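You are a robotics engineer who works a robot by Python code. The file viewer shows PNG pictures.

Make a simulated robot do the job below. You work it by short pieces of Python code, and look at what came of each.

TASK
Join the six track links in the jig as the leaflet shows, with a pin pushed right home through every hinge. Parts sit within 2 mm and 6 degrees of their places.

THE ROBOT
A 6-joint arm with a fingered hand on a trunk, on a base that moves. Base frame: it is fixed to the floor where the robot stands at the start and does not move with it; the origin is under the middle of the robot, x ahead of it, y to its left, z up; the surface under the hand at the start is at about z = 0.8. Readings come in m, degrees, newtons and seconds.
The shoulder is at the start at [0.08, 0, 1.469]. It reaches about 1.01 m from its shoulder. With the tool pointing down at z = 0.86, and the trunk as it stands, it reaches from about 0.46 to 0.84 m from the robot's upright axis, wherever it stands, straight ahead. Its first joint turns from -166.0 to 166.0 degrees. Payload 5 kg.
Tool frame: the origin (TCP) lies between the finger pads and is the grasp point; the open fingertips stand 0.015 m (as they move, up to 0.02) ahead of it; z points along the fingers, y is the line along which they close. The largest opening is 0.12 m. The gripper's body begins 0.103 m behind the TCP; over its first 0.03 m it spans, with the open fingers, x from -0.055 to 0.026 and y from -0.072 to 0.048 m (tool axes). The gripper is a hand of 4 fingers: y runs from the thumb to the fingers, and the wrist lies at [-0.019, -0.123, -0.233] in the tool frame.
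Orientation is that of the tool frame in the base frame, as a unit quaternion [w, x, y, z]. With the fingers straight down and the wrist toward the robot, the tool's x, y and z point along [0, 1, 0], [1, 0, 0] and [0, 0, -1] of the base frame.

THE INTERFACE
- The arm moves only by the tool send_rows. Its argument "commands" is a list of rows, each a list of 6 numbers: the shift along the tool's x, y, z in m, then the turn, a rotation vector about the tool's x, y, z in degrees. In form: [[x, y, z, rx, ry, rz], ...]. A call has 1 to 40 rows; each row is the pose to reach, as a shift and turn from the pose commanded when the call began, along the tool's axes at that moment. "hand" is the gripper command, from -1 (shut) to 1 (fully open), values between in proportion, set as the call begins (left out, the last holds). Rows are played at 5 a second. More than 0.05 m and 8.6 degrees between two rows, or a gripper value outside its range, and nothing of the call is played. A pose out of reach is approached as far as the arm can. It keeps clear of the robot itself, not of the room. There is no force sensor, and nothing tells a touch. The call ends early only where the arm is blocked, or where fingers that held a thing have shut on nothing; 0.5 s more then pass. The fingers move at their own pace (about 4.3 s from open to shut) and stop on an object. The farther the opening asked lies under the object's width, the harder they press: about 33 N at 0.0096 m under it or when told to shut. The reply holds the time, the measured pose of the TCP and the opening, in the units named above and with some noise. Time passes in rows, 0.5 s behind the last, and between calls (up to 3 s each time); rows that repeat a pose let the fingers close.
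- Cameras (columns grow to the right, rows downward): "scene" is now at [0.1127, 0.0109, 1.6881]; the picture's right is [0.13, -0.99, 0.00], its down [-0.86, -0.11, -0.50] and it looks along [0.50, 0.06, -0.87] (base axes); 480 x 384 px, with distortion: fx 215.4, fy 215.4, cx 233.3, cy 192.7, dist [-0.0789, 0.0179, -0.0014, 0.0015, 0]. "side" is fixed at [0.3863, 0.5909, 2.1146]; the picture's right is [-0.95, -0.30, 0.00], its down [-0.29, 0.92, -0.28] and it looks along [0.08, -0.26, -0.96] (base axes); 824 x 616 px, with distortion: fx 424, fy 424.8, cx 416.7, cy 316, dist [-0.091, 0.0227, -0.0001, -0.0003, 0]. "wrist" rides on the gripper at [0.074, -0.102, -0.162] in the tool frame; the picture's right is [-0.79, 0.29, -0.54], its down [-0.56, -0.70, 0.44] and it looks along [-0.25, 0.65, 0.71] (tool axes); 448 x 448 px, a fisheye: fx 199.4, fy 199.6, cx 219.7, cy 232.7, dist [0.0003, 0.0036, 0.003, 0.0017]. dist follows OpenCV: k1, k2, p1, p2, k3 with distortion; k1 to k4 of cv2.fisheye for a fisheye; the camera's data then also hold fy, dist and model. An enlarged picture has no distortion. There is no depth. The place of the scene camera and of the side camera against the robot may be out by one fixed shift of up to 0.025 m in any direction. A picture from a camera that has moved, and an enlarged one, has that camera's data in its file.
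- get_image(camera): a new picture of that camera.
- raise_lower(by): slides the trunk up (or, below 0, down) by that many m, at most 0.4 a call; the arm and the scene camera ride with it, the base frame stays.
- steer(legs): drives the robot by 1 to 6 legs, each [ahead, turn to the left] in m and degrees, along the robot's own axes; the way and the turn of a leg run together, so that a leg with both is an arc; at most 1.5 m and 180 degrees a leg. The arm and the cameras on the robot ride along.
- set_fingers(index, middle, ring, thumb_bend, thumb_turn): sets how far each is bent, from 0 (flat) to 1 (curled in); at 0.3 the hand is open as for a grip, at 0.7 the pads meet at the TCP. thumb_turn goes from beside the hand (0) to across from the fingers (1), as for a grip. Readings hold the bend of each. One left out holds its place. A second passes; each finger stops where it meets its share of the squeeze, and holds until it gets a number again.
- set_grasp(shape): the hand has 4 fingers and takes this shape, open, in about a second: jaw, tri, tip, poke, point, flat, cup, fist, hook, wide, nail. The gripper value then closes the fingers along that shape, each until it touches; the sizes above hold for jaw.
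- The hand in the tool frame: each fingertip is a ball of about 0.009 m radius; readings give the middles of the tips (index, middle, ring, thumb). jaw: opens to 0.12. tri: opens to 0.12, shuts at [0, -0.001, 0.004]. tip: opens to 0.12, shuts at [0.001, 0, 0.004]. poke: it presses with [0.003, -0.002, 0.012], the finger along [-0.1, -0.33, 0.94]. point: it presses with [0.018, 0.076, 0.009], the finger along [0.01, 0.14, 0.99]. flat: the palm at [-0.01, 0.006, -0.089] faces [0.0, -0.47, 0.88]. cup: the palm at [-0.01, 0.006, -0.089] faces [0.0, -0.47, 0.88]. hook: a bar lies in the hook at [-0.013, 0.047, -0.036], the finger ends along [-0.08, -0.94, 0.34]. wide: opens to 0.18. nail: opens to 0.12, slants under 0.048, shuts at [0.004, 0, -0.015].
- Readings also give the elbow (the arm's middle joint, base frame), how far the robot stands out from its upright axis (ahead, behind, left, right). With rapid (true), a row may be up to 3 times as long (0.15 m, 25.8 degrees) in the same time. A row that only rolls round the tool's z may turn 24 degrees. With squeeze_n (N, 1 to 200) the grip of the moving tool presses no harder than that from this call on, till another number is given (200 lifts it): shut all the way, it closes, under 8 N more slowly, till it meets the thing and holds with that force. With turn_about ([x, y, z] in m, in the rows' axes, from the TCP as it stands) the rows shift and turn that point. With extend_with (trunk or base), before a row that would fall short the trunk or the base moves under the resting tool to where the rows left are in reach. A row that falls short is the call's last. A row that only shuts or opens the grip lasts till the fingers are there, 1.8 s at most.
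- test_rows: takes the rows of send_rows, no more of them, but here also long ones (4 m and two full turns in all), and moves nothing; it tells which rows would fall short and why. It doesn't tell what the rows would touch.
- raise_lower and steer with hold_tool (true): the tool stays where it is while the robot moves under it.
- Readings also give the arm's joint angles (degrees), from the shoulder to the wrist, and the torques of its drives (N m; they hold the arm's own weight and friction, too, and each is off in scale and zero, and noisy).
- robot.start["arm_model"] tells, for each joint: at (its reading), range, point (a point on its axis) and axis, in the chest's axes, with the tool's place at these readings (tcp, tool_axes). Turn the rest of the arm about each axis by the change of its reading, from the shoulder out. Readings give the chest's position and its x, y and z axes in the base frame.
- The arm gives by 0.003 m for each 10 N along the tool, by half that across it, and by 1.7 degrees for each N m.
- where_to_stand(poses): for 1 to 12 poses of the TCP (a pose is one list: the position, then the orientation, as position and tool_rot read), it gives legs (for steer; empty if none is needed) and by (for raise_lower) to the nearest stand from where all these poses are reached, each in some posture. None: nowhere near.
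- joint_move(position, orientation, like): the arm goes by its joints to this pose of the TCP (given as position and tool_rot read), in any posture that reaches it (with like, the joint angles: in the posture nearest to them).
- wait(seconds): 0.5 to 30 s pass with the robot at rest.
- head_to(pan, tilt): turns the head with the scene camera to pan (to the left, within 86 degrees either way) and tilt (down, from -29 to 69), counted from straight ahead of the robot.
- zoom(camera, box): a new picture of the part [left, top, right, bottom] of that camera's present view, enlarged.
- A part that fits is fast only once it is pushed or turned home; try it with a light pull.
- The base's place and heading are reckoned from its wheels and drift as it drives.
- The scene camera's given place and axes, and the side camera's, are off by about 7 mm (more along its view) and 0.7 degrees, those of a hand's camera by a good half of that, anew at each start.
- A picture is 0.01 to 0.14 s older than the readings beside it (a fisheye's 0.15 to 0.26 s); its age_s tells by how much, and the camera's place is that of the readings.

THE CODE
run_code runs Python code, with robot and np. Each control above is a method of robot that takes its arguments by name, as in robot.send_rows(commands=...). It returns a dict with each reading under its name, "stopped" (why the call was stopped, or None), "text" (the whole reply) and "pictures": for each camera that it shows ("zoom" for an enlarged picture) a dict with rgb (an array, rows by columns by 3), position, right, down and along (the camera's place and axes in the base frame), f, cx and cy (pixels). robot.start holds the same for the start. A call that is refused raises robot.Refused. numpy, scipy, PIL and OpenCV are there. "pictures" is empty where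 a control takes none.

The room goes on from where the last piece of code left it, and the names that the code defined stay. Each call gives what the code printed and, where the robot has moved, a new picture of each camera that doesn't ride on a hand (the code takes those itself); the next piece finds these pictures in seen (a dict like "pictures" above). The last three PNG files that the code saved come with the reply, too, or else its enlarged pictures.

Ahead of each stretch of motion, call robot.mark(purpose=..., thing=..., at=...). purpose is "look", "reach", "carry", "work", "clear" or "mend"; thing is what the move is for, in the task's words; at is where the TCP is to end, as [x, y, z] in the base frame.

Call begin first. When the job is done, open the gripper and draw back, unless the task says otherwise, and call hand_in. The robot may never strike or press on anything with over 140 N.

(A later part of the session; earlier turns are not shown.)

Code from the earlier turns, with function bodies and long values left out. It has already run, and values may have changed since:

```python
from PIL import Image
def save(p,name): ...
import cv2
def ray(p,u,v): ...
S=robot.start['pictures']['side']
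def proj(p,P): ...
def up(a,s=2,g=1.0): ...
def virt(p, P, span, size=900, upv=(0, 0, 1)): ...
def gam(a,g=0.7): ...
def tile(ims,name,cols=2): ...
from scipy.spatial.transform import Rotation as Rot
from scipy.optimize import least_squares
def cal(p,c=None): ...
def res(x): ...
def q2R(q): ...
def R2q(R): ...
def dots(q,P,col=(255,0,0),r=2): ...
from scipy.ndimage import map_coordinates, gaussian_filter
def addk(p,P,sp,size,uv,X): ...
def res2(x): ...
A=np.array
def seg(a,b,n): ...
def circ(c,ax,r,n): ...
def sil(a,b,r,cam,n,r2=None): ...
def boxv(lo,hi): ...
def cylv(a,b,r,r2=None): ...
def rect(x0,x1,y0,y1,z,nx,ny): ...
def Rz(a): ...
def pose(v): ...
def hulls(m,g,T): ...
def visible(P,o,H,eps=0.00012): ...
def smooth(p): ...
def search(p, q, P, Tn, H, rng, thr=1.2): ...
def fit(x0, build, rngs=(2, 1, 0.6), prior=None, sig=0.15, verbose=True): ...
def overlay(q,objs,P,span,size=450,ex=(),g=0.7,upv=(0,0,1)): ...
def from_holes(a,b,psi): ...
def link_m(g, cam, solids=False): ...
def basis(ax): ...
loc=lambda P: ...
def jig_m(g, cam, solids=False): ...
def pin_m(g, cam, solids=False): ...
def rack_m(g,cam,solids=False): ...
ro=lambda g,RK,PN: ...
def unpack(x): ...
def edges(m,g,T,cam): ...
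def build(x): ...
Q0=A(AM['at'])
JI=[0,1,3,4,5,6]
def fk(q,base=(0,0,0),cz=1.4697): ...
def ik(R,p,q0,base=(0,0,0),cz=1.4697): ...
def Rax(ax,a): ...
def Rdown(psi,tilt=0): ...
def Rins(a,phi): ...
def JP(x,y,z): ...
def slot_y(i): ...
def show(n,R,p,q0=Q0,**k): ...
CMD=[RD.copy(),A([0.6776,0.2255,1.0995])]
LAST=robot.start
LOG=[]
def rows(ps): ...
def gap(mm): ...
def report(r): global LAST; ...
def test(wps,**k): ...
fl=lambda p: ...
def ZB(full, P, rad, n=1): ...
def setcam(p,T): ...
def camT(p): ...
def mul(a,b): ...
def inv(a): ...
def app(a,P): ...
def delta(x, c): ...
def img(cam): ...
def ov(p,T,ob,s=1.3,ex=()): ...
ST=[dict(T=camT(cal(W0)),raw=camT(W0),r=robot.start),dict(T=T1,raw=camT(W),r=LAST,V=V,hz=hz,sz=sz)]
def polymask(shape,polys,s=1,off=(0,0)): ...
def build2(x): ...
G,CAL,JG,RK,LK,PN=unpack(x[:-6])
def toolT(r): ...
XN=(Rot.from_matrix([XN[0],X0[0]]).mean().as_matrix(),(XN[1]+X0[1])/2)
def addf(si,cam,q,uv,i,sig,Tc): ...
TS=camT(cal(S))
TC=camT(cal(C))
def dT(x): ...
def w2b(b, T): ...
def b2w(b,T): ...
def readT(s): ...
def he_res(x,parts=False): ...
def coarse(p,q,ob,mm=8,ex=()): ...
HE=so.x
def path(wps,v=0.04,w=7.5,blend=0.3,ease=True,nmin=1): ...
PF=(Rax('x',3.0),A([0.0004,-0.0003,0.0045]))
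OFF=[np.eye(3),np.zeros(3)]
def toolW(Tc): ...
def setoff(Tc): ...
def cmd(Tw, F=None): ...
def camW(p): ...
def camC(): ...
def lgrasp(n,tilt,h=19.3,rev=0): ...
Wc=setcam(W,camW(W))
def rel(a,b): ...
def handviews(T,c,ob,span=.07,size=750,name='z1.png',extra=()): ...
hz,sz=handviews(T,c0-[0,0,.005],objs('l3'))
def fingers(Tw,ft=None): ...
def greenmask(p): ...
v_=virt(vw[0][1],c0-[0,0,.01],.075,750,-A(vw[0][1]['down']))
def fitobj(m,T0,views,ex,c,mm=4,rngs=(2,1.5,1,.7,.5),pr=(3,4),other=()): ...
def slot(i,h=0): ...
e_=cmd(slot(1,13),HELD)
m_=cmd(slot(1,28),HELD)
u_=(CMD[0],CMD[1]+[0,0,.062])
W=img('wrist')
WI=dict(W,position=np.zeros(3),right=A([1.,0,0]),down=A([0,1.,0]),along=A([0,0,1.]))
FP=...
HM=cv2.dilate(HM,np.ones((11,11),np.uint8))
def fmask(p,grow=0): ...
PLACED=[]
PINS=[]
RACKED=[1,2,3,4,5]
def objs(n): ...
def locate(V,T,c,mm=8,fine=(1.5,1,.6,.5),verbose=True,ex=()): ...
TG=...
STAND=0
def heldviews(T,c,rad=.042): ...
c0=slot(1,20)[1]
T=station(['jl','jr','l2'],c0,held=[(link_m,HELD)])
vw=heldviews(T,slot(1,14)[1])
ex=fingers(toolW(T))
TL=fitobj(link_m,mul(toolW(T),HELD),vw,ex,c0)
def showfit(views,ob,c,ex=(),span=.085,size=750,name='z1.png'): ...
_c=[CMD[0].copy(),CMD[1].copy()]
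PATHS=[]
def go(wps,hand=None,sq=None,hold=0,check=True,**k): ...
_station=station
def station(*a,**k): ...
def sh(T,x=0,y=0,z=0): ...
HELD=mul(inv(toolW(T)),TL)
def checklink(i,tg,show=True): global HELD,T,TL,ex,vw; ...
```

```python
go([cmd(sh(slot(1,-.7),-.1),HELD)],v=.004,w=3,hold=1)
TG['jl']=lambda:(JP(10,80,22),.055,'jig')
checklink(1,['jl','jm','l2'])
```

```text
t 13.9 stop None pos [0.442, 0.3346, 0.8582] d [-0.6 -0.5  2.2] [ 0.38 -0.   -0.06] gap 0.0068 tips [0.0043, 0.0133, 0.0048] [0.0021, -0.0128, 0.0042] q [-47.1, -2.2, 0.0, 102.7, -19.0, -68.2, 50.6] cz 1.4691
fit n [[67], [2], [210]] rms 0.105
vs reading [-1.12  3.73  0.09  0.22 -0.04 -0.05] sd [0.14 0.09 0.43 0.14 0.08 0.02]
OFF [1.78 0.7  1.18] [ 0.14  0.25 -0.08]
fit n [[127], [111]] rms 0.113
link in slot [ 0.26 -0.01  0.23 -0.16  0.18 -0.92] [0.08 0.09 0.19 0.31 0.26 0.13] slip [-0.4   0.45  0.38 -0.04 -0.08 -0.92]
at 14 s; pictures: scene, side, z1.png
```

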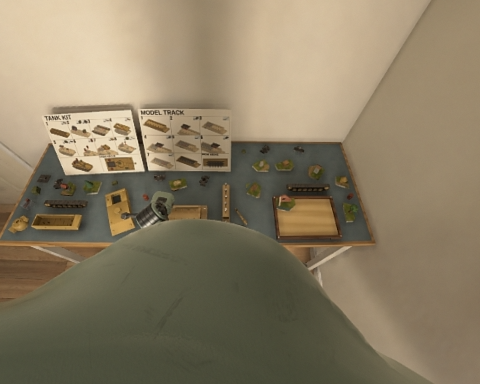

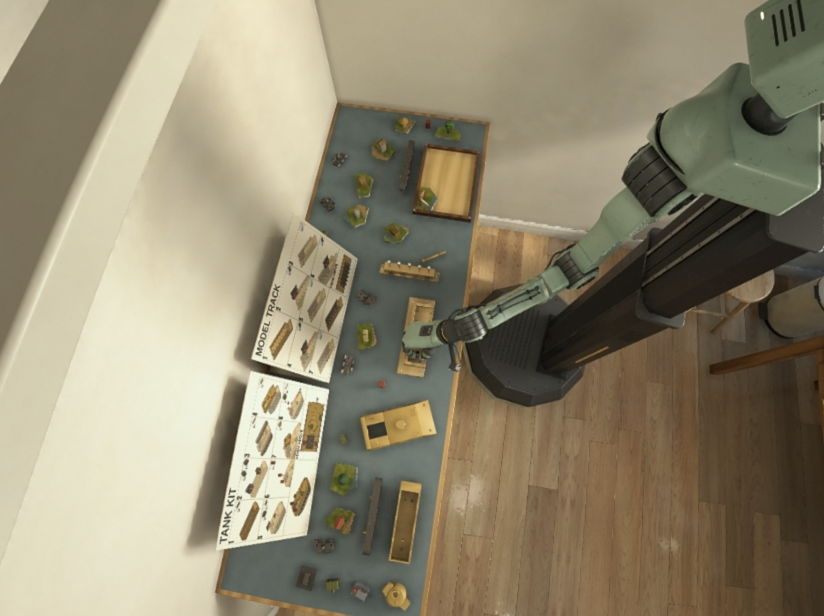

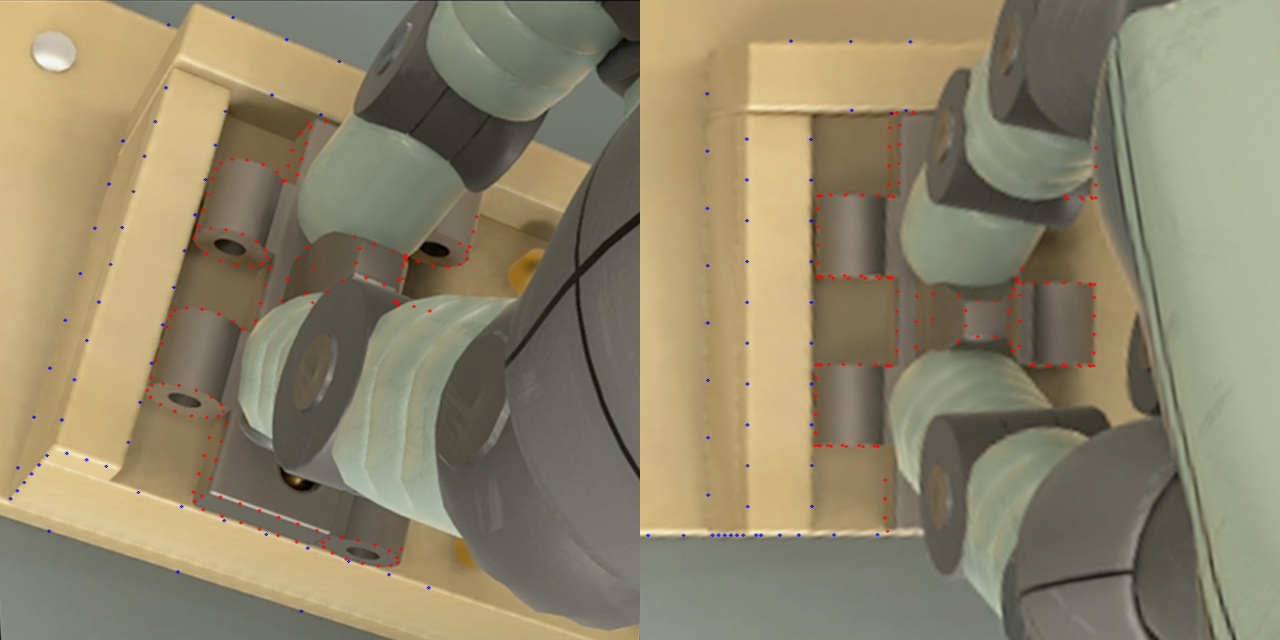

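```python
ST[0]['cmd']=LOG[0][:2]; ST[1]['cmd']=LOG[2][:2]; ST[2]['cmd']=LOG[3][:2]; ST[3]['cmd']=LOG[4][:2]
def dif(a,b): return np.r_[(a[1]-b[1])*1000,Rot.from_matrix(a[0]@b[0].T).as_rotvec(degrees=True)].round(2)
so=least_squares(he_res,HE); print(so.x.round(2),np.sqrt(np.diag(np.linalg.inv(so.jac.T@so.jac))).round(2)); print(he_res(so.x,True)[1].round(1).ravel())
X_=mul(XN,dT(so.x[:6]))
for s in ST:
    Tv=mul(w2b(so.x[6:],s['T']),inv(X_)); print('vis-cmd',dif(Tv,s['cmd']),'camread-cmd',dif(readT(s),s['cmd']),'read-cmd',dif(toolT(s['r']),s['cmd']))
```

```text
[-0.91 -3.92 10.65 -0.09 -0.43 -0.1   0.32  1.63 -6.54  0.08  0.05 -0.08
  0.87] [0.38 0.39 0.61 0.07 0.09 0.09 0.32 0.33 0.73 0.06 0.05 0.1  0.15]
[-1.8  0.3 -0.2 -1.1  0.  -0.2 -1.7 -0.  -0.2 -0.2  0.2  0.  -0.  -0.7
  0.   0.1  0.3 -0.  -1.5  0.6 -0.  -0.6  0.4 -0.2 -1.   0.8  0.  -0.6
  0.8 -0. ]
vis-cmd [ 0.23  1.2  -0.48 -0.09 -0.03  0.04] camread-cmd [ 0.99  0.3  -0.82 -0.03  0.03  0.02] read-cmd [-0.2   0.1  -0.8  -0.08  0.08  0.  ]
vis-cmd [ 0.8   0.33 -0.03 -0.23 -0.01 -0.02] camread-cmd [ 1.13  0.5  -0.   -0.2  -0.02  0.03] read-cmd [ 0.77 -0.79  0.58 -0.21  0.02  0.13]
vis-cmd [-0.19  2.35  0.71  0.23  0.07 -0.02] camread-cmd [ 0.92  1.96  1.38  0.18 -0.05  0.03] read-cmd [ 0.15  1.63  1.23  0.27 -0.    0.05]
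vis-cmd [ 0.79  2.45  0.61  0.25  0.08 -0.07] camread-cmd [ 1.11  2.79  0.91  0.32  0.09 -0.04] read-cmd [0.7  1.47 1.88 0.39 0.03 0.01]
vis-cmd [-1.48  0.73 -0.39  0.08  0.19  0.12] camread-cmd [-1.94  0.03 -0.78 -0.13  0.17  0.09] read-cmd [-0.23 -0.66  0.6  -0.04  0.16  0.15]
vis-cmd [-1.36  0.89  0.47  0.29 -0.04 -0.1 ] camread-cmd [-1.87  1.32 -0.23  0.24 -0.02 -0.05] read-cmd [ 0.15  0.31  0.38  0.29 -0.16 -0.05]
vis-cmd [-0.46  0.59  1.13  0.13  0.19 -0.09] camread-cmd [-2.01  1.65  1.57  0.19  0.05 -0.17] read-cmd [-0.64 -0.52  2.24  0.38 -0.   -0.06]
at 14 s; pictures: none, as the robot has not moved
```

```python
HE=so.x; XH=mul(XN,dT(HE[:6])); BW=HE[6:13]; PLACED.append(slot(1))
def release(what,mm=25,up_=.018):
    robot.mark(purpose='clear',thing=what,at=fl(CMD[1]+[0,0,up_]))
    ps=[(CMD[0],CMD[1])]+[(CMD[0],CMD[1]+[0,0,up_*s]) for s in (.3,.75,1)]
    r=robot.send_rows(commands=rows(ps),hand=gap(mm)); CMD[:]=[ps[-1][0].copy(),ps[-1][1].copy()]; PATHS.append((STAND,ps)); report(r)
release('first track link')
OFF[:]=[np.eye(3),A([0,1,0])/1000]
g_=lgrasp('l1',-10); robot.mark(purpose='reach',thing='second track link',at=fl(g_[1]))
go([(g_[0],g_[1]+[-.005,0,.06]),(g_[0],g_[1]+[0,0,.007])],v=[.04,.02],hold=1,blend=.45)
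c0=pose(LK['l1'])[1]+[0,0,.02]
W=img('wrist'); save(dict(rgb=up(W['rgb'],1.5,.8)),'z1.png')
```

```text
t 16.5 stop None pos [0.4433, 0.3356, 0.8746] d [0.7 0.5 0.6] [-0.19 -0.09 -0.15] gap 0.0244 tips [0.0007, 0.0216, 0.0049] [-0.0007, -0.023, 0.0028] q [-47.3, -1.8, 0.0, 105.2, -19.0, -71.3, 49.5] cz 1.4698
t 19.4 stop None pos [0.6625, 0.1952, 0.8281] d [ 0.9 -0.3 -1. ] [-0.03  0.15 -0.14] gap 0.0244 tips [0.0007, 0.0216, 0.0049] [-0.0007, -0.023, 0.0028] q [-20.7, 12.9, 0.0, 77.9, -17.0, -53.1, 41.9] cz 1.4698
at 19 s; pictures: scene, side, z1.png
```

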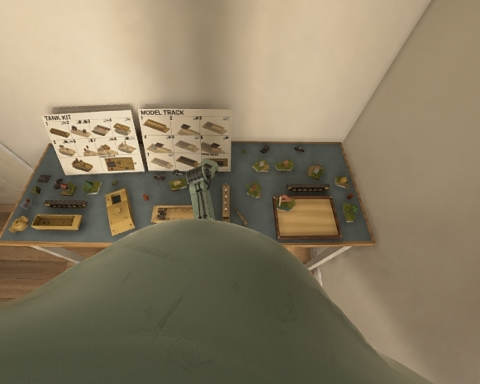

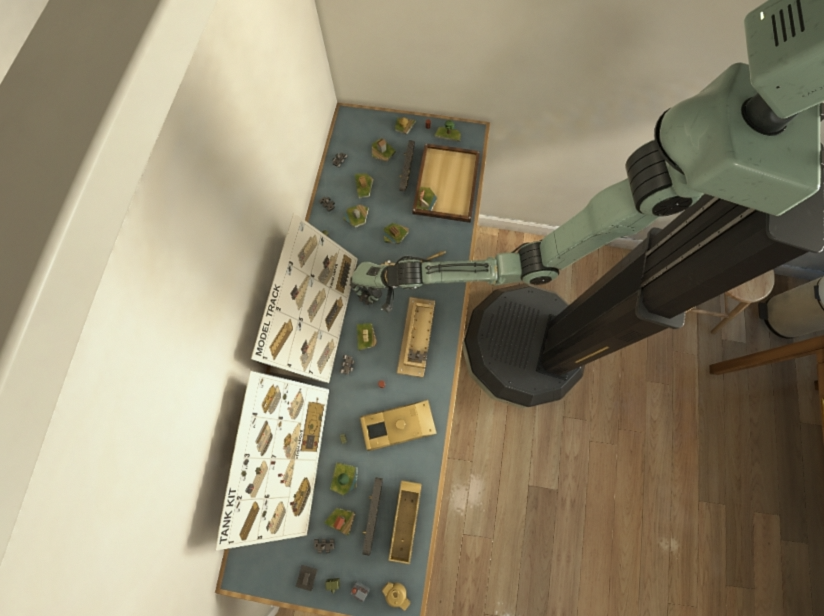

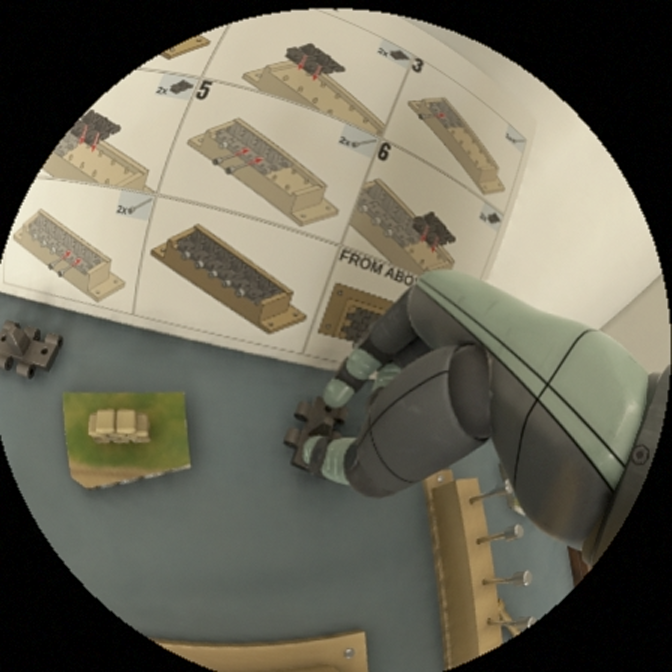

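```python
T=station([(pose(PN[4])[1]-[0,0,.035],.05,'rack'),'l1',(pose(LK['l2'])[1]+[0,0,.01],.02,'l2')],c0)
print('pinch in link',rel(pose(LK['l1']),mul(toolW(T),PF))[:3])
def showst(T,name='z1.png',extra=()): tile([ov(p,T,objs(n) if isinstance(n,str) else n,1,station.ex) for p,n in station.V]+list(extra),name,4)
def sideview(P,span=.09,size=448,ob=()):
    sz=ZB(cal(S),P,max(.06,span*.55),2); return overlay(cal(sz),ob,P,span,size,upv=(1,.15,0))
showst(T,extra=[sideview(slot(1,5)[1],ob=objs('jig'))])
```

```text
fit n [[61, 0, 9, 80, 75, 0], [111], [150]] rms 0.092
vs reading [-0.07  0.62 -0.69  0.    0.06 -0.  ] sd [0.03 0.06 0.06 0.02 0.05 0.01]
OFF [ 0.41  0.59 -2.04] [-0.01  0.13 -0.09]
pinch in link [ 0.47 -0.3  24.18]
at 19 s; pictures: z1.png
```

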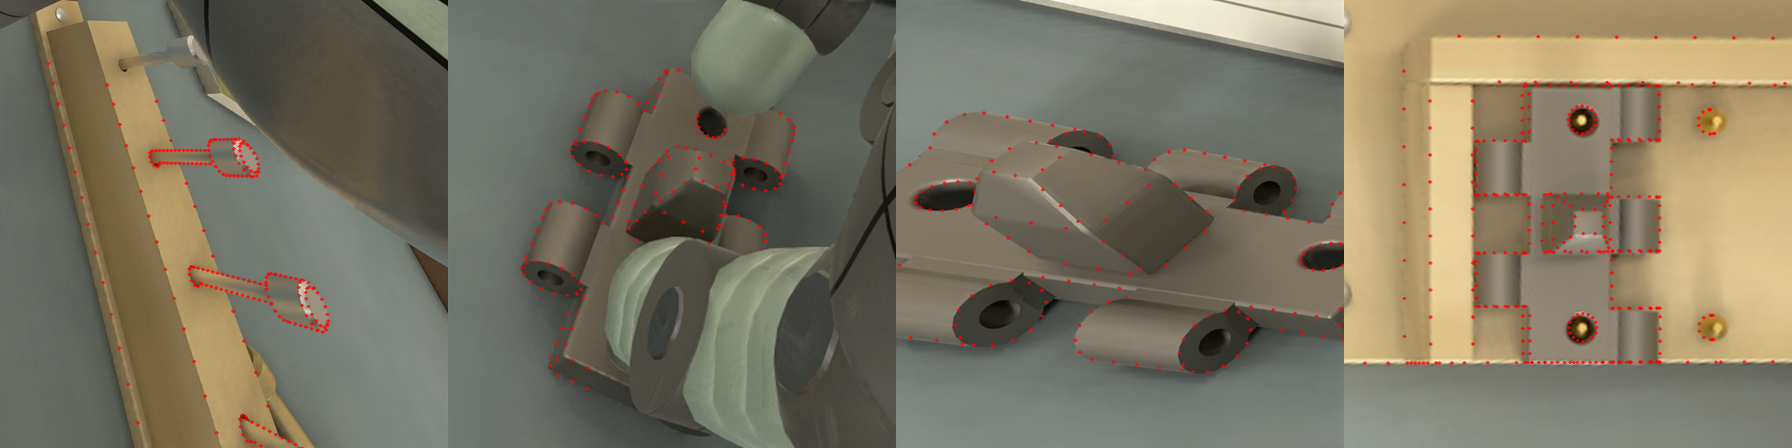

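```python
PF=(Rax('x',1.0),A([0.0012,0.0008,0.0040]))
go([lgrasp('l1',-10,19.0)],hand=-1,sq=8,hold=3,v=.006)
T=station([(pose(PN[4])[1]-[0,0,.035],.05,'rack'),(pose(LK['l2'])[1]+[0,0,.01],.02,'l2')],c0)
print('pinch in link',rel(pose(LK['l1']),mul(toolW(T),PF))[:3])
vw=heldviews(T,c0-[0,0,.012]); ex=fingers(toolW(T))
TL=fitobj(link_m,pose(LK['l1']),vw,ex,c0); print('moved',rel(pose(LK['l1']),TL),fit.sd); HELD=mul(inv(toolW(T)),TL)
showfit(vw,[(link_m,G,TL)],c0-[0,0,.012],ex,size=600)
```

```text
t 21.0 stop None pos [0.6595, 0.195, 0.8228] d [-0.6 -0.4 -0.4] [-0.21  0.   -0.02] gap 0.01 tips [0.003, 0.0123, 0.0051] [-0.0008, -0.0144, 0.003] q [-20.2, 13.6, 0.0, 77.0, -15.1, -54.2, 40.2] cz 1.4698
fit n [[60, 0, 8, 79, 78, 0], [159]] rms 0.091
vs reading [-0.06  1.    1.31 -0.02  0.06 -0.03] sd [0.05 0.17 0.12 0.06 0.09 0.02]
OFF [ 0.08  1.03 -0.89] [-0.21  0.08  0.  ]
pinch in link [-0.4   0.36 20.11]
fit n [[126], [115]] rms 0.094
moved [-0.51  0.64  0.45  0.65 -0.19  1.65] [0.1052 0.1084 0.2783 0.3015 0.2799 0.1248]
at 21 s; pictures: scene, side, z1.png
```

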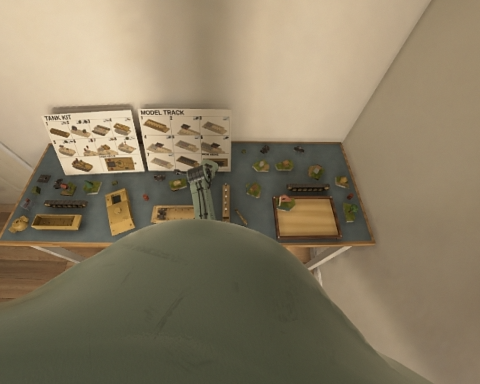

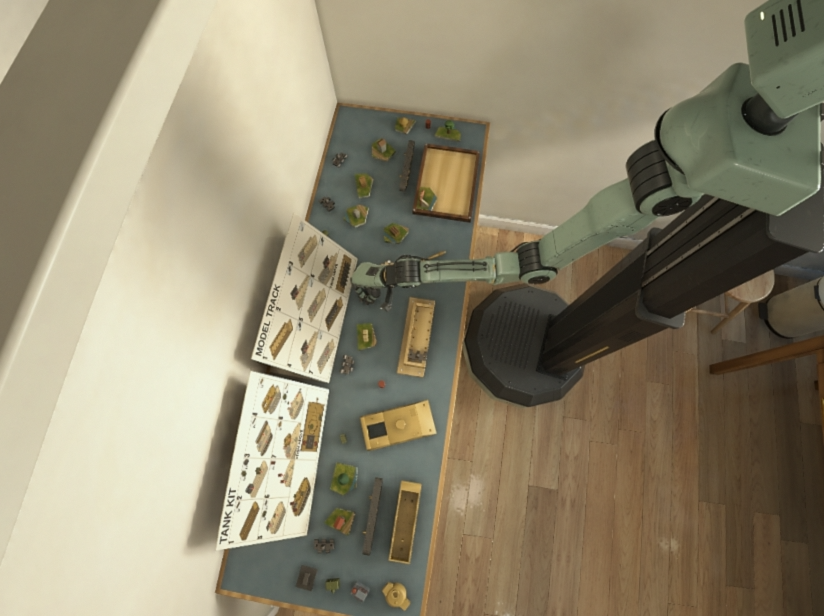

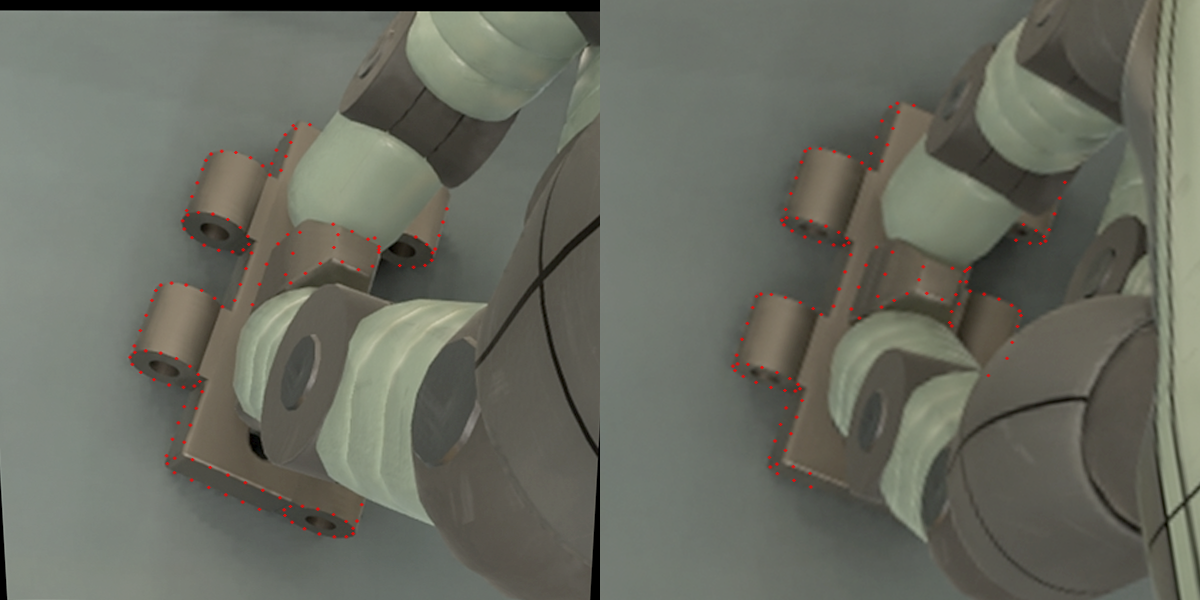

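```python
OFF[:]=[np.eye(3),A([-.5,.8,0])/1000]
robot.mark(purpose='carry',thing='second track link to the jig',at=fl(cmd(slot(2),HELD)[1]))
go([(CMD[0],CMD[1]+[-.01,0,.075]),cmd(slot(2,48),HELD),cmd(slot(2,15),HELD)],v=[.03,.035,.014],hold=1,blend=.45)
checklink(2,['jl','jr','l2'])
QP=[]
def jointpaths():
    while len(QP)<len(PATHS):
        st,ps=PATHS[len(QP)]; q=QP[-1][-1] if QP else Q0; out=[]
        for R,p in ps: q,e=ik(R,p,q,base=BASES[st][0],cz=BASES[st][1]); out.append(q)
        QP.append(A(out))
BASES={0:((0,0,0),1.4697)}
jointpaths()
for s in ST:
    qc=np.concatenate([[Q0]]+QP[:s['np']]); Tv=mul(w2b(BW,s['T']),inv(XH)); qv=ik(*Tv,qc[-1])[0]; qr=ik(*readT(s),qc[-1])[0]
    last=[]
    for j in JI:
        a=qc[0,j]
        for v in qc[:,j]: a=np.clip(a,v-.15,v+.15)
        last.append((a-qc[-1,j])/.15)
    print((qv-qc[-1])[JI].round(2),(qr-qc[-1])[JI].round(2),A(last).round(1))
```

```text
t 24.1 stop None pos [0.4484, 0.3073, 0.8732] d [0.6 0.6 2. ] [-0.11 -0.09 -0.23] gap 0.0088 tips [0.0022, 0.0128, 0.0053] [-0.0008, -0.0144, 0.003] q [-43.7, -4.9, 0.0, 107.6, -16.9, -67.6, 41.5] cz 1.4698
fit n [[85, 213], [57, 0], [214]] rms 0.117
vs reading [ 0.04  1.43 -0.87  0.06  0.19  0.03] sd [0.05 0.04 0.12 0.04 0.04 0.01]
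OFF [-1.09  1.47  1.58] [-0.13  0.13 -0.26]
fit n [[129], [132]] rms 0.121
link in slot [-0.3   0.31 16.24 -0.87 -0.22  1.22] [0.05 0.06 0.15 0.32 0.24 0.12] slip [ 0.22 -0.41 -0.12 -0.76 -0.36  1.48]
[-0.19 -0.05 -0.17 -0.18  0.19  0.1 ] [-0.04 -0.01 -0.29 -0.03  0.24  0.06] [0. 0. 0. 0. 0. 0.]
[ 0.02  0.2  -0.31 -0.14 -0.05 -0.08] [ 0.05  0.21 -0.31 -0.14  0.02 -0.13] [ 1.   0.7  1.  -1.   1.  -1. ]
[-0.07  0.19 -0.03  0.19 -0.05  0.09] [ 0.01  0.19  0.04  0.01 -0.01 -0.06] [ 1. -1.  1. -1. -1. -1.]
[ 0.05  0.28 -0.14  0.19  0.03  0.05] [ 0.09  0.29 -0.08  0.21  0.07 -0.01] [ 0.4 -1.   1.   1.  -1.  -0.3]
[-0.09 -0.04  0.02  0.2  -0.06 -0.02] [-0.18 -0.08  0.05 -0.01 -0.19  0.05] [-1.  -0.4  1.   0.1 -1.  -1. ]
[-0.19 -0.16  0.17 -0.04  0.1   0.4 ] [-0.29 -0.15  0.06 -0.1   0.14  0.47] [ 1.  -0.8  1.   1.  -1.  -1. ]
[-0.    0.06  0.17  0.19 -0.29  0.04] [-0.37 -0.05  0.29 -0.13 -0.32  0.52] [-1. -1.  1. -1. -1.  1.]
[-0.06  0.2  -0.56 -0.13  0.18  0.27] [-0.15  0.16 -0.62 -0.26  0.22  0.41] [-1. -1.  1.  1. -1. -1.]
[-0.19  0.16 -0.33 -0.31 -0.03  0.23] [-0.27  0.03  0.1  -0.35 -0.4   0.24] [-1. -1.  1. -1.  1.  1.]
[-0.41  0.18  0.15 -0.35 -0.68  0.52] [-0.68  0.05  0.14 -0.68 -0.67  0.77] [ 1.  1.  1.  1. -1. -1.]
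at 24 s; pictures: scene, side, z1.png
```

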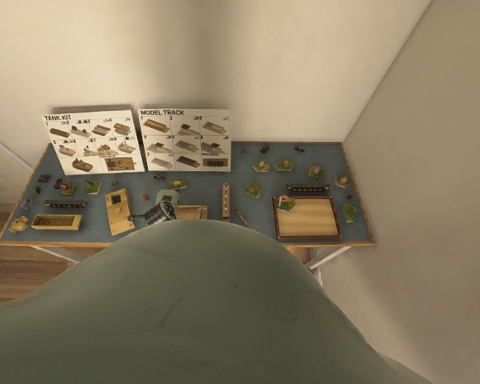

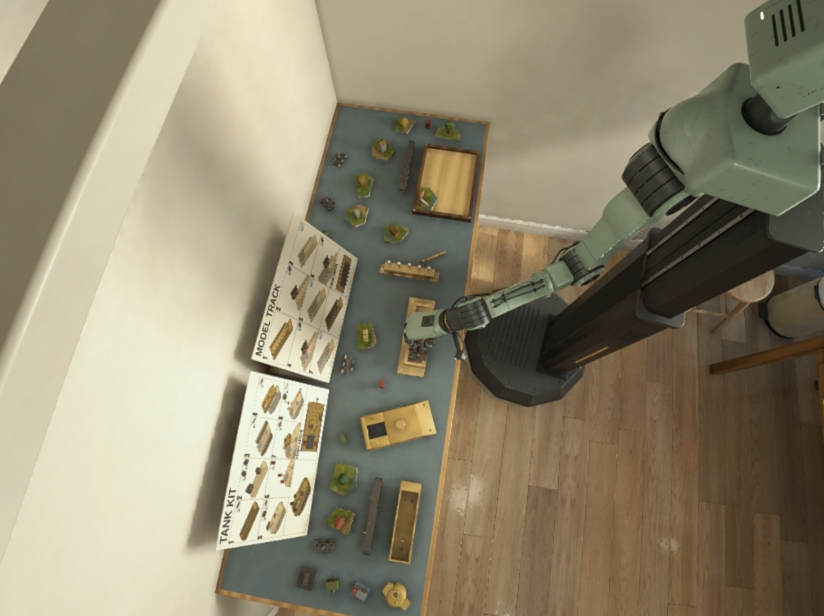

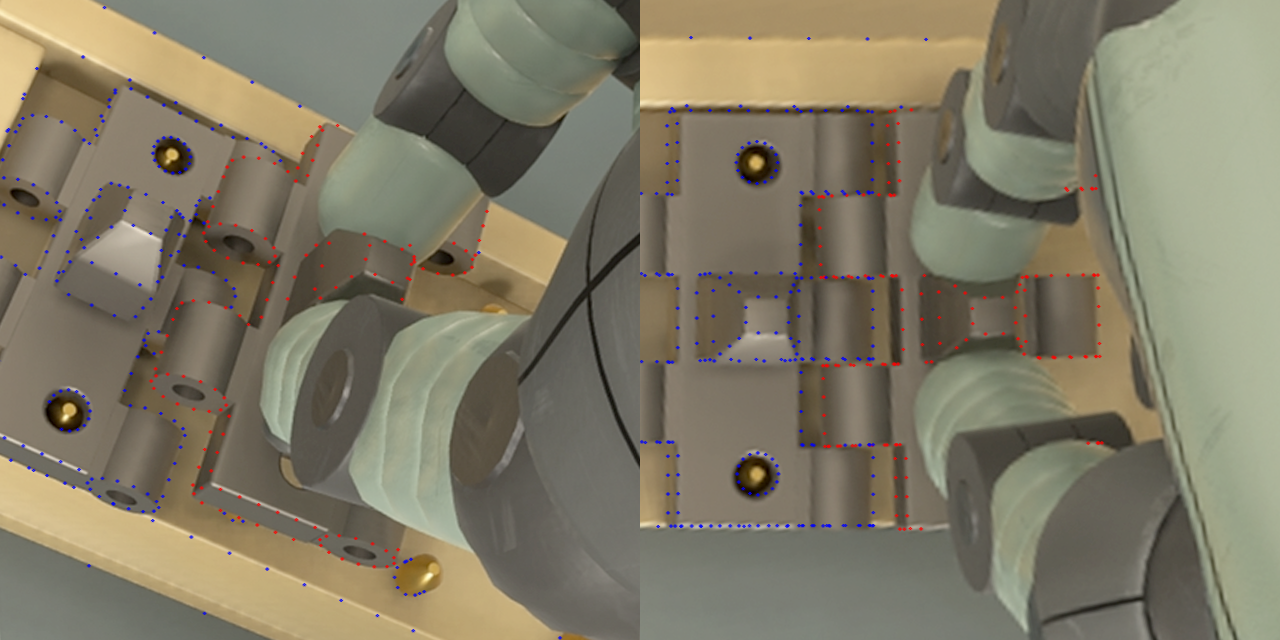

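```python
def refit_placed(idx,ex=(),show=False):
    sz=ZB(cal(S),slot(np.mean(idx)+1,5)[1],.065+.008*len(idx),3); sz['mask']=greenmask(sz); q=cal(sz)
    def mk(x):
        P=list(PLACED); d=A([x[-2],x[-1],0])/1000
        for k,i in enumerate(idx): P[i]=mul(slot(i+1),dT([x[3*k],x[3*k+1],0,0,0,x[3*k+2]]))
        return P,d
    def b(x):
        P,d=mk(x); return [(sz,q,[(m,G,(t[0],t[1]+d)) for m,t in [(jig_m,pose(JG))]+[(link_m,t) for t in P]],ex)]
    x=fit(np.zeros(3*len(idx)+2),b,rngs=(1,.7,.5),prior=lambda x:x/1.); print('placed',x.round(2)); PLACED[:]=mk(x)[0]
refit_placed([0],ex+hulls(link_m,G,TL))
dx=rel(slot(1),PLACED[0])[0]
go([cmd(sh(slot(2,11.5),dx),HELD),cmd(sh(slot(2,7),dx),HELD)],v=.004,w=3,hold=1)
checklink(2,['jl','jr','l2'])
```

```text
fit n [[90, 243]] rms 0.106
placed [-0.22  0.04 -0.76 -0.04  0.12]
t 25.4 stop None pos [0.4486, 0.3057, 0.865] d [ 0.6 -0.4  3.3] [-0.05 -0.39  0.01] gap 0.009 tips [0.0022, 0.0128, 0.0053] [-0.0008, -0.0144, 0.003] q [-43.3, -5.3, 0.0, 106.5, -16.9, -65.8, 42.9] cz 1.47
fit n [[81, 197], [52, 0], [218]] rms 0.116
vs reading [-0.48  0.65  0.54 -0.06  0.1   0.03] sd [0.06 0.04 0.12 0.05 0.04 0.01]
OFF [-0.59  0.33  2.32] [-0.09 -0.43 -0.06]
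fit n [[130], [129]] rms 0.092
link in slot [ 0.51 -1.02  7.92  1.73 -1.66  0.5 ] [0.05 0.05 0.14 0.27 0.23 0.11] slip [ 0.18  0.18  0.37  1.77 -1.1   0.28]
at 25 s; pictures: scene, side, z1.png
```

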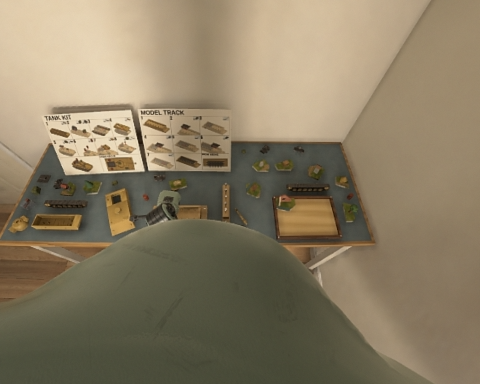

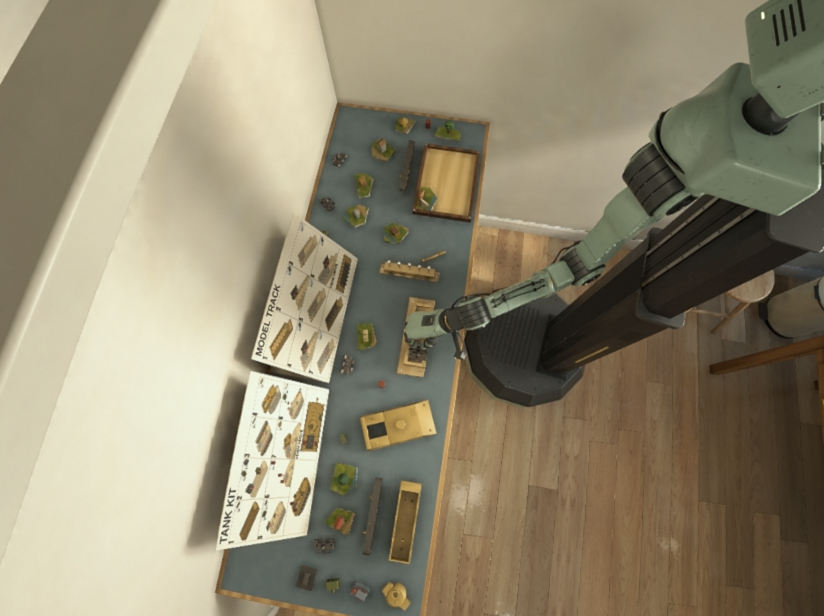

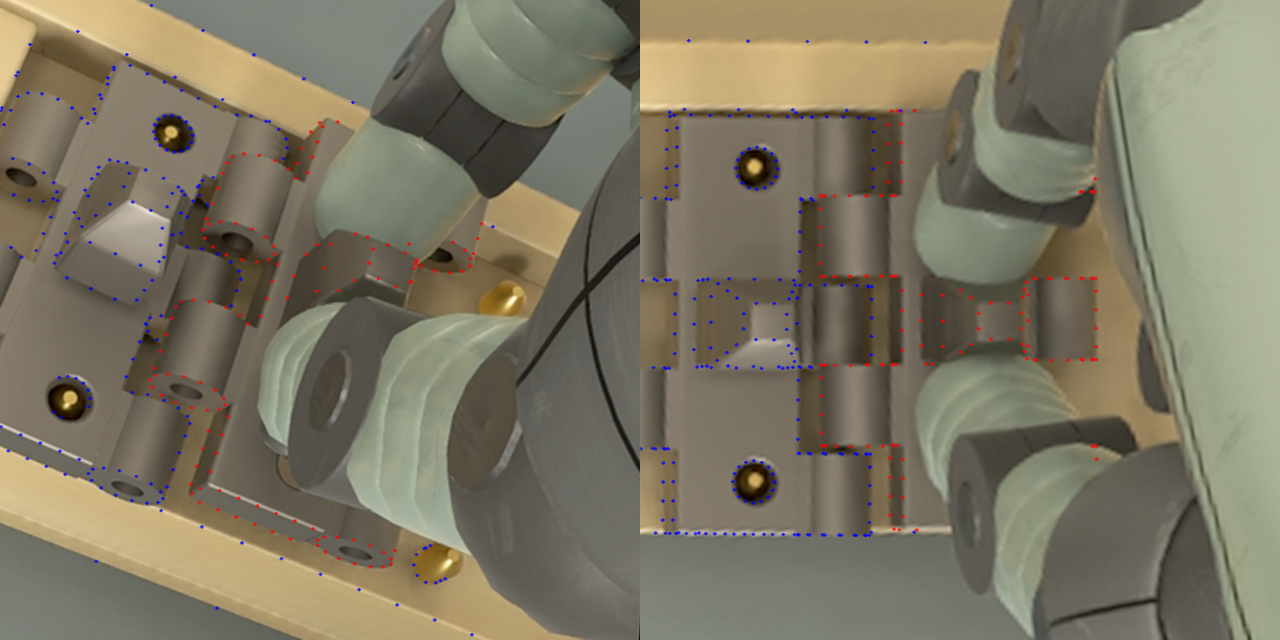

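```python
def slotr(i,h,x=0,y=0,rv=(0,0,0)): return mul(slot(i),dT([x,y,h,*rv]))
go([cmd(slotr(2,7.6,-.6,0,(.6,-.6,0)),HELD),cmd(slotr(2,4.5,-.5,0,(.6,-.6,0)),HELD)],v=.002,w=3,hold=1)
checklink(2,['jl','jr','l2'])
```

```text
t 26.7 stop None pos [0.4492, 0.3087, 0.8583] d [2.  1.2 0.2] [ 0.11 -0.06  0.03] gap 0.009 tips [0.0022, 0.0128, 0.0053] [-0.0008, -0.0144, 0.003] q [-43.8, -4.5, 0.0, 105.4, -17.3, -67.2, 43.6] cz 1.4699
fit n [[76, 206], [36, 0], [217]] rms 0.107
vs reading [-0.02  0.73  0.07  0.02  0.21  0.02] sd [0.06 0.04 0.14 0.05 0.04 0.01]
OFF [-0.73  0.07  0.33] [ 0.28 -0.05 -0.07]
fit n [[111], [131]] rms 0.116
link in slot [-0.28 -0.13  1.7   0.24 -0.54 -0.09] [0.08 0.08 0.18 0.32 0.28 0.12] slip [ 0.51 -0.1  -0.64 -0.79 -0.25 -0.08]
at 27 s; pictures: scene, side, z1.png
```

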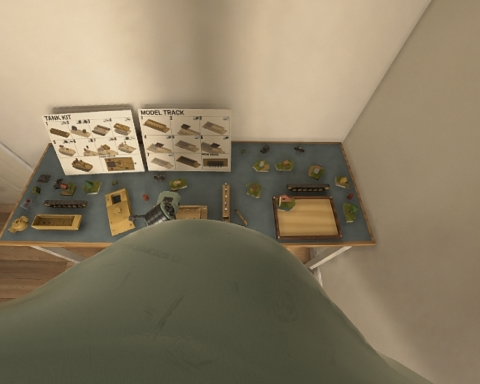

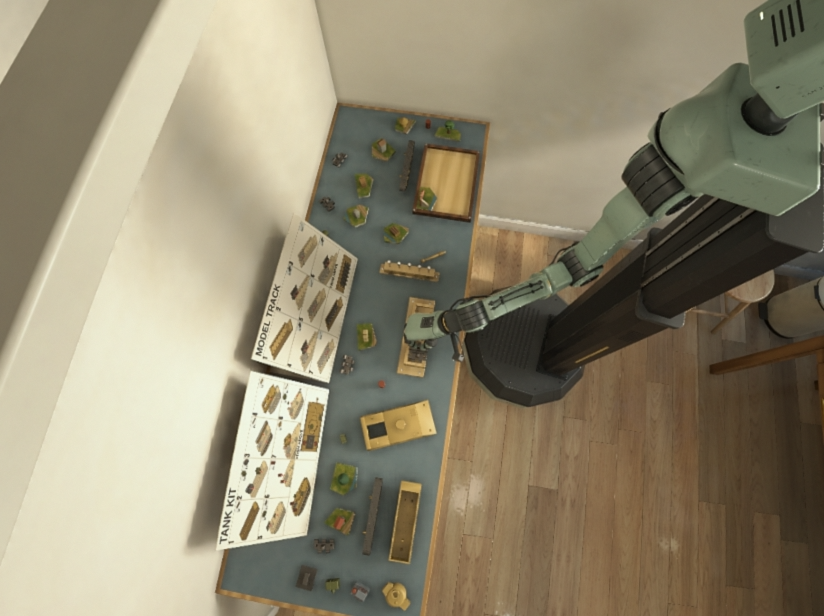

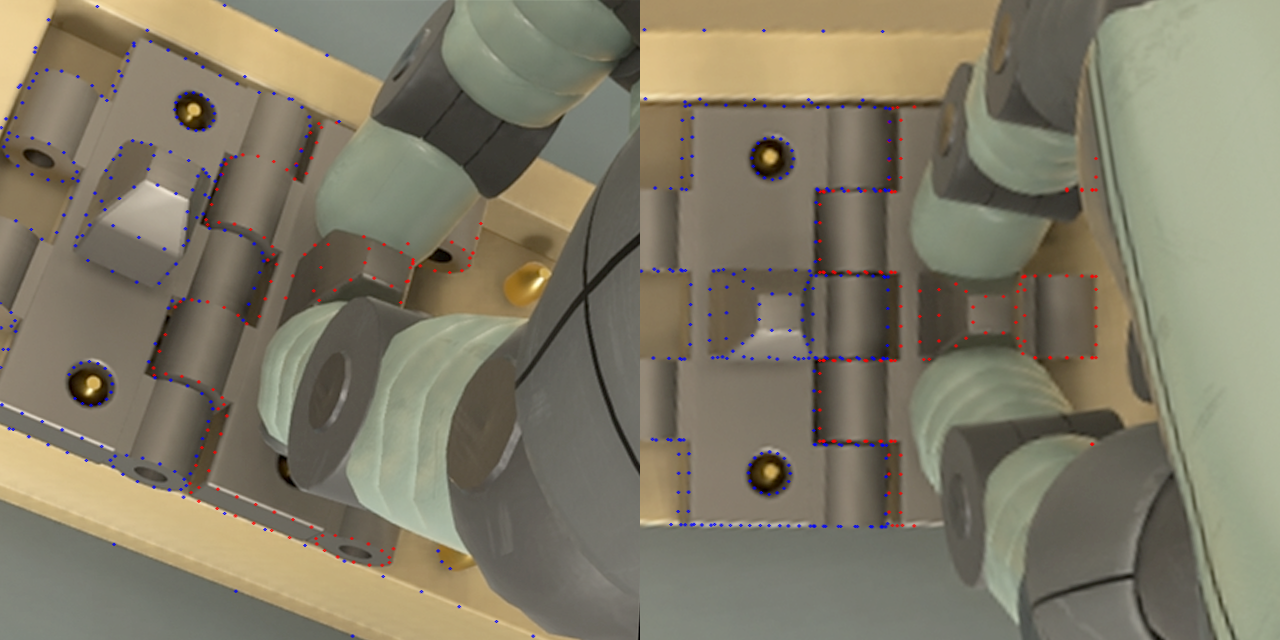

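```python
go([cmd(slotr(2,-.6,-.25,0,(.2,-.3,0)),HELD)],v=.02,ease=False)
PLACED.append(slot(2)); release('second track link',mm=21)
OFF[:]=[np.eye(3),A([0,.8,0])/1000]
def pgrasp(i,yaw=-42,a=54,d=4.8): return cmd((Rdown(JG[3]+yaw,a),app(pose(PN[i]),[0,0,-d/1000])))
g_=pgrasp(5); robot.mark(purpose='reach',thing='first pin',at=fl(g_[1]))
go([(g_[0],g_[1]+[0,.008,.05]),(g_[0],g_[1]+[0,0,.006])],v=[.04,.015],hold=1,blend=.45)
W=img('wrist'); save(dict(rgb=up(W['rgb'],1.5,.8)),'z1.png')
```

```text
t 27.3 stop None pos [0.4468, 0.3072, 0.8559] d [-0.5 -0.5  0.3] [ 0.23  0.12 -0.11] gap 0.0091 tips [0.0022, 0.0128, 0.0053] [-0.0008, -0.0144, 0.003] q [-43.6, -4.3, 0.0, 105.0, -16.9, -67.3, 43.3] cz 1.47
t 29.4 stop None pos [0.4469, 0.3083, 0.8741] d [-0.4  0.6  0.5] [ 0.07  0.12 -0.11] gap 0.021 tips [0.0018, 0.0178, 0.0037] [0.0004, -0.0166, 0.0038] q [-43.8, -4.1, 0.0, 107.5, -16.8, -70.1, 42.7] cz 1.4699
t 32.8 stop None pos [0.6194, 0.0834, 0.8783] d [-0.6  1.6  4.5] [ 0.03 -0.01 -0.08] gap 0.0211 tips [0.002, 0.0198, 0.0048] [-0.0007, -0.021, 0.0031] q [-29.3, 49.3, 0.0, 10.8, -56.9, -90.9, 58.9] cz 1.4694
at 33 s; pictures: scene, side, z1.png
```

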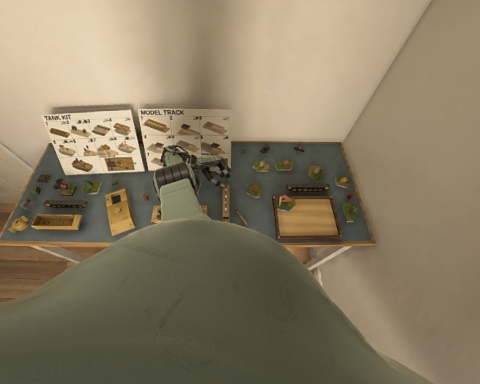

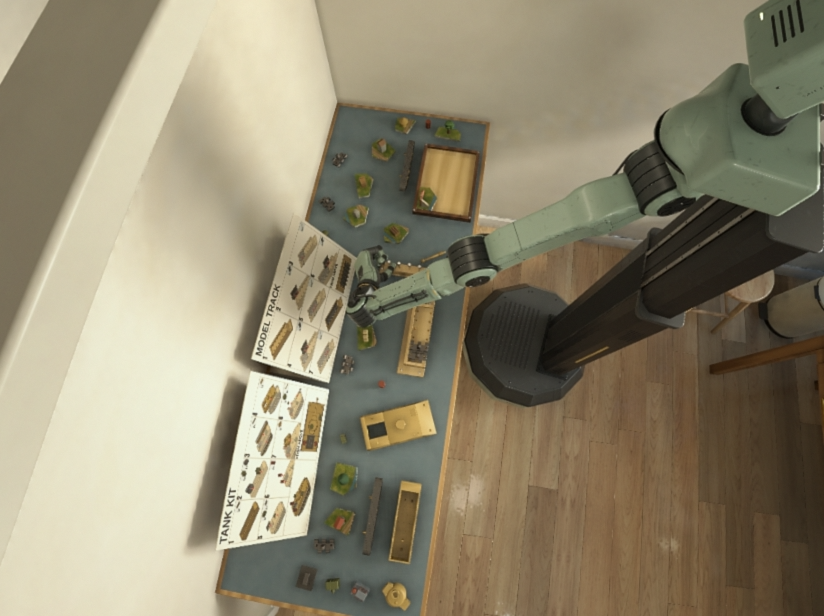

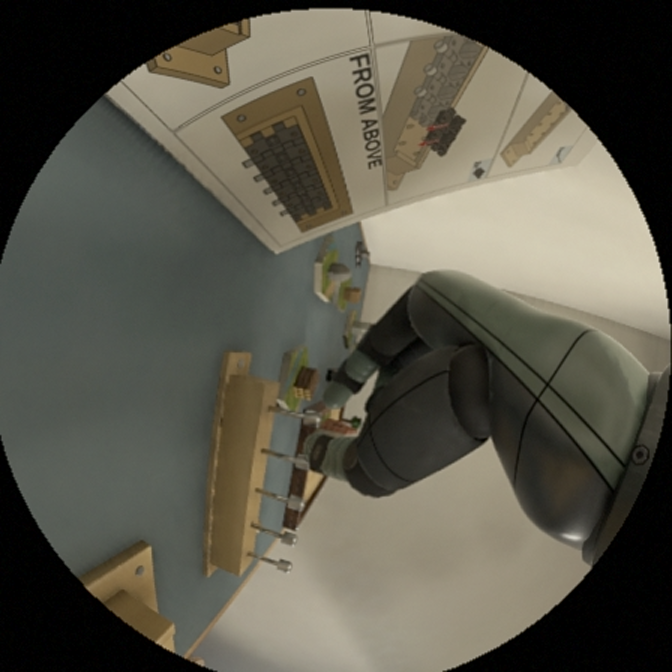

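```python
c0=pose(PN[5])[1]
TG['rk5']=lambda:(pose(PN[5])[1]-[0,0,.03],.05,'rack'); TG['rk1']=lambda:(pose(PN[2])[1]-[.01,0,.03],.055,'rack'); TG['jc']=lambda:(JP(35,-110,15),.03,'jig')
T=station(['rk5','rk1','jc'],c0,mm=4)
def pinchrel(i,yaw=-42): return rel((Rz(JG[3]+yaw),pose(PN[i])[1]),mul(toolW(T),PF))[:3]
print('pinch vs head top',pinchrel(5))
def threeviews(c,span=.07,size=448,ob=()):
    tips=app(toolW(T),LAST['fingertips'])[[0,3]]; out=[]
    Cc=img('scene'); Cc=setcam(Cc,sceneT(Cc))
    for F,Tc,rad in ((Wc,T,span*.55),(cal(S),TS,.06),(Cc,camT(Cc),.05)):
        p=ZB(F,c,rad,2); q=setcam(p,Tc); v=overlay(q,ob,c,span,size,ex=fingers(toolW(T)),g=.6,upv=(1,.15,0) if p['cam']=='side' else (0,0,1)); dots(v,tips,col=(0,0,255),r=.009/span*size); out.append(v)
    return out
def sceneT(p): return TC
tile([ov(p,T,objs(n),1.3,station.ex) for p,n in station.V]+threeviews(c0,size=582,ob=objs('rack')),'z1.png',3)
```

```text
fit n [[72, 0, 0, 0, 38, 69], [78, 79, 73, 75, 0, 0], [36, 0, 0]] rms 0.104
vs reading [-0.94  1.46 -1.6  -0.22 -0.23  0.15] sd [0.05 0.2  0.07 0.06 0.04 0.08]
OFF [1.47 2.27 3.38] [-0.37 -0.04 -0.02]
pinch vs head top [0.4  1.92 4.49]
at 33 s; pictures: z1.png
```

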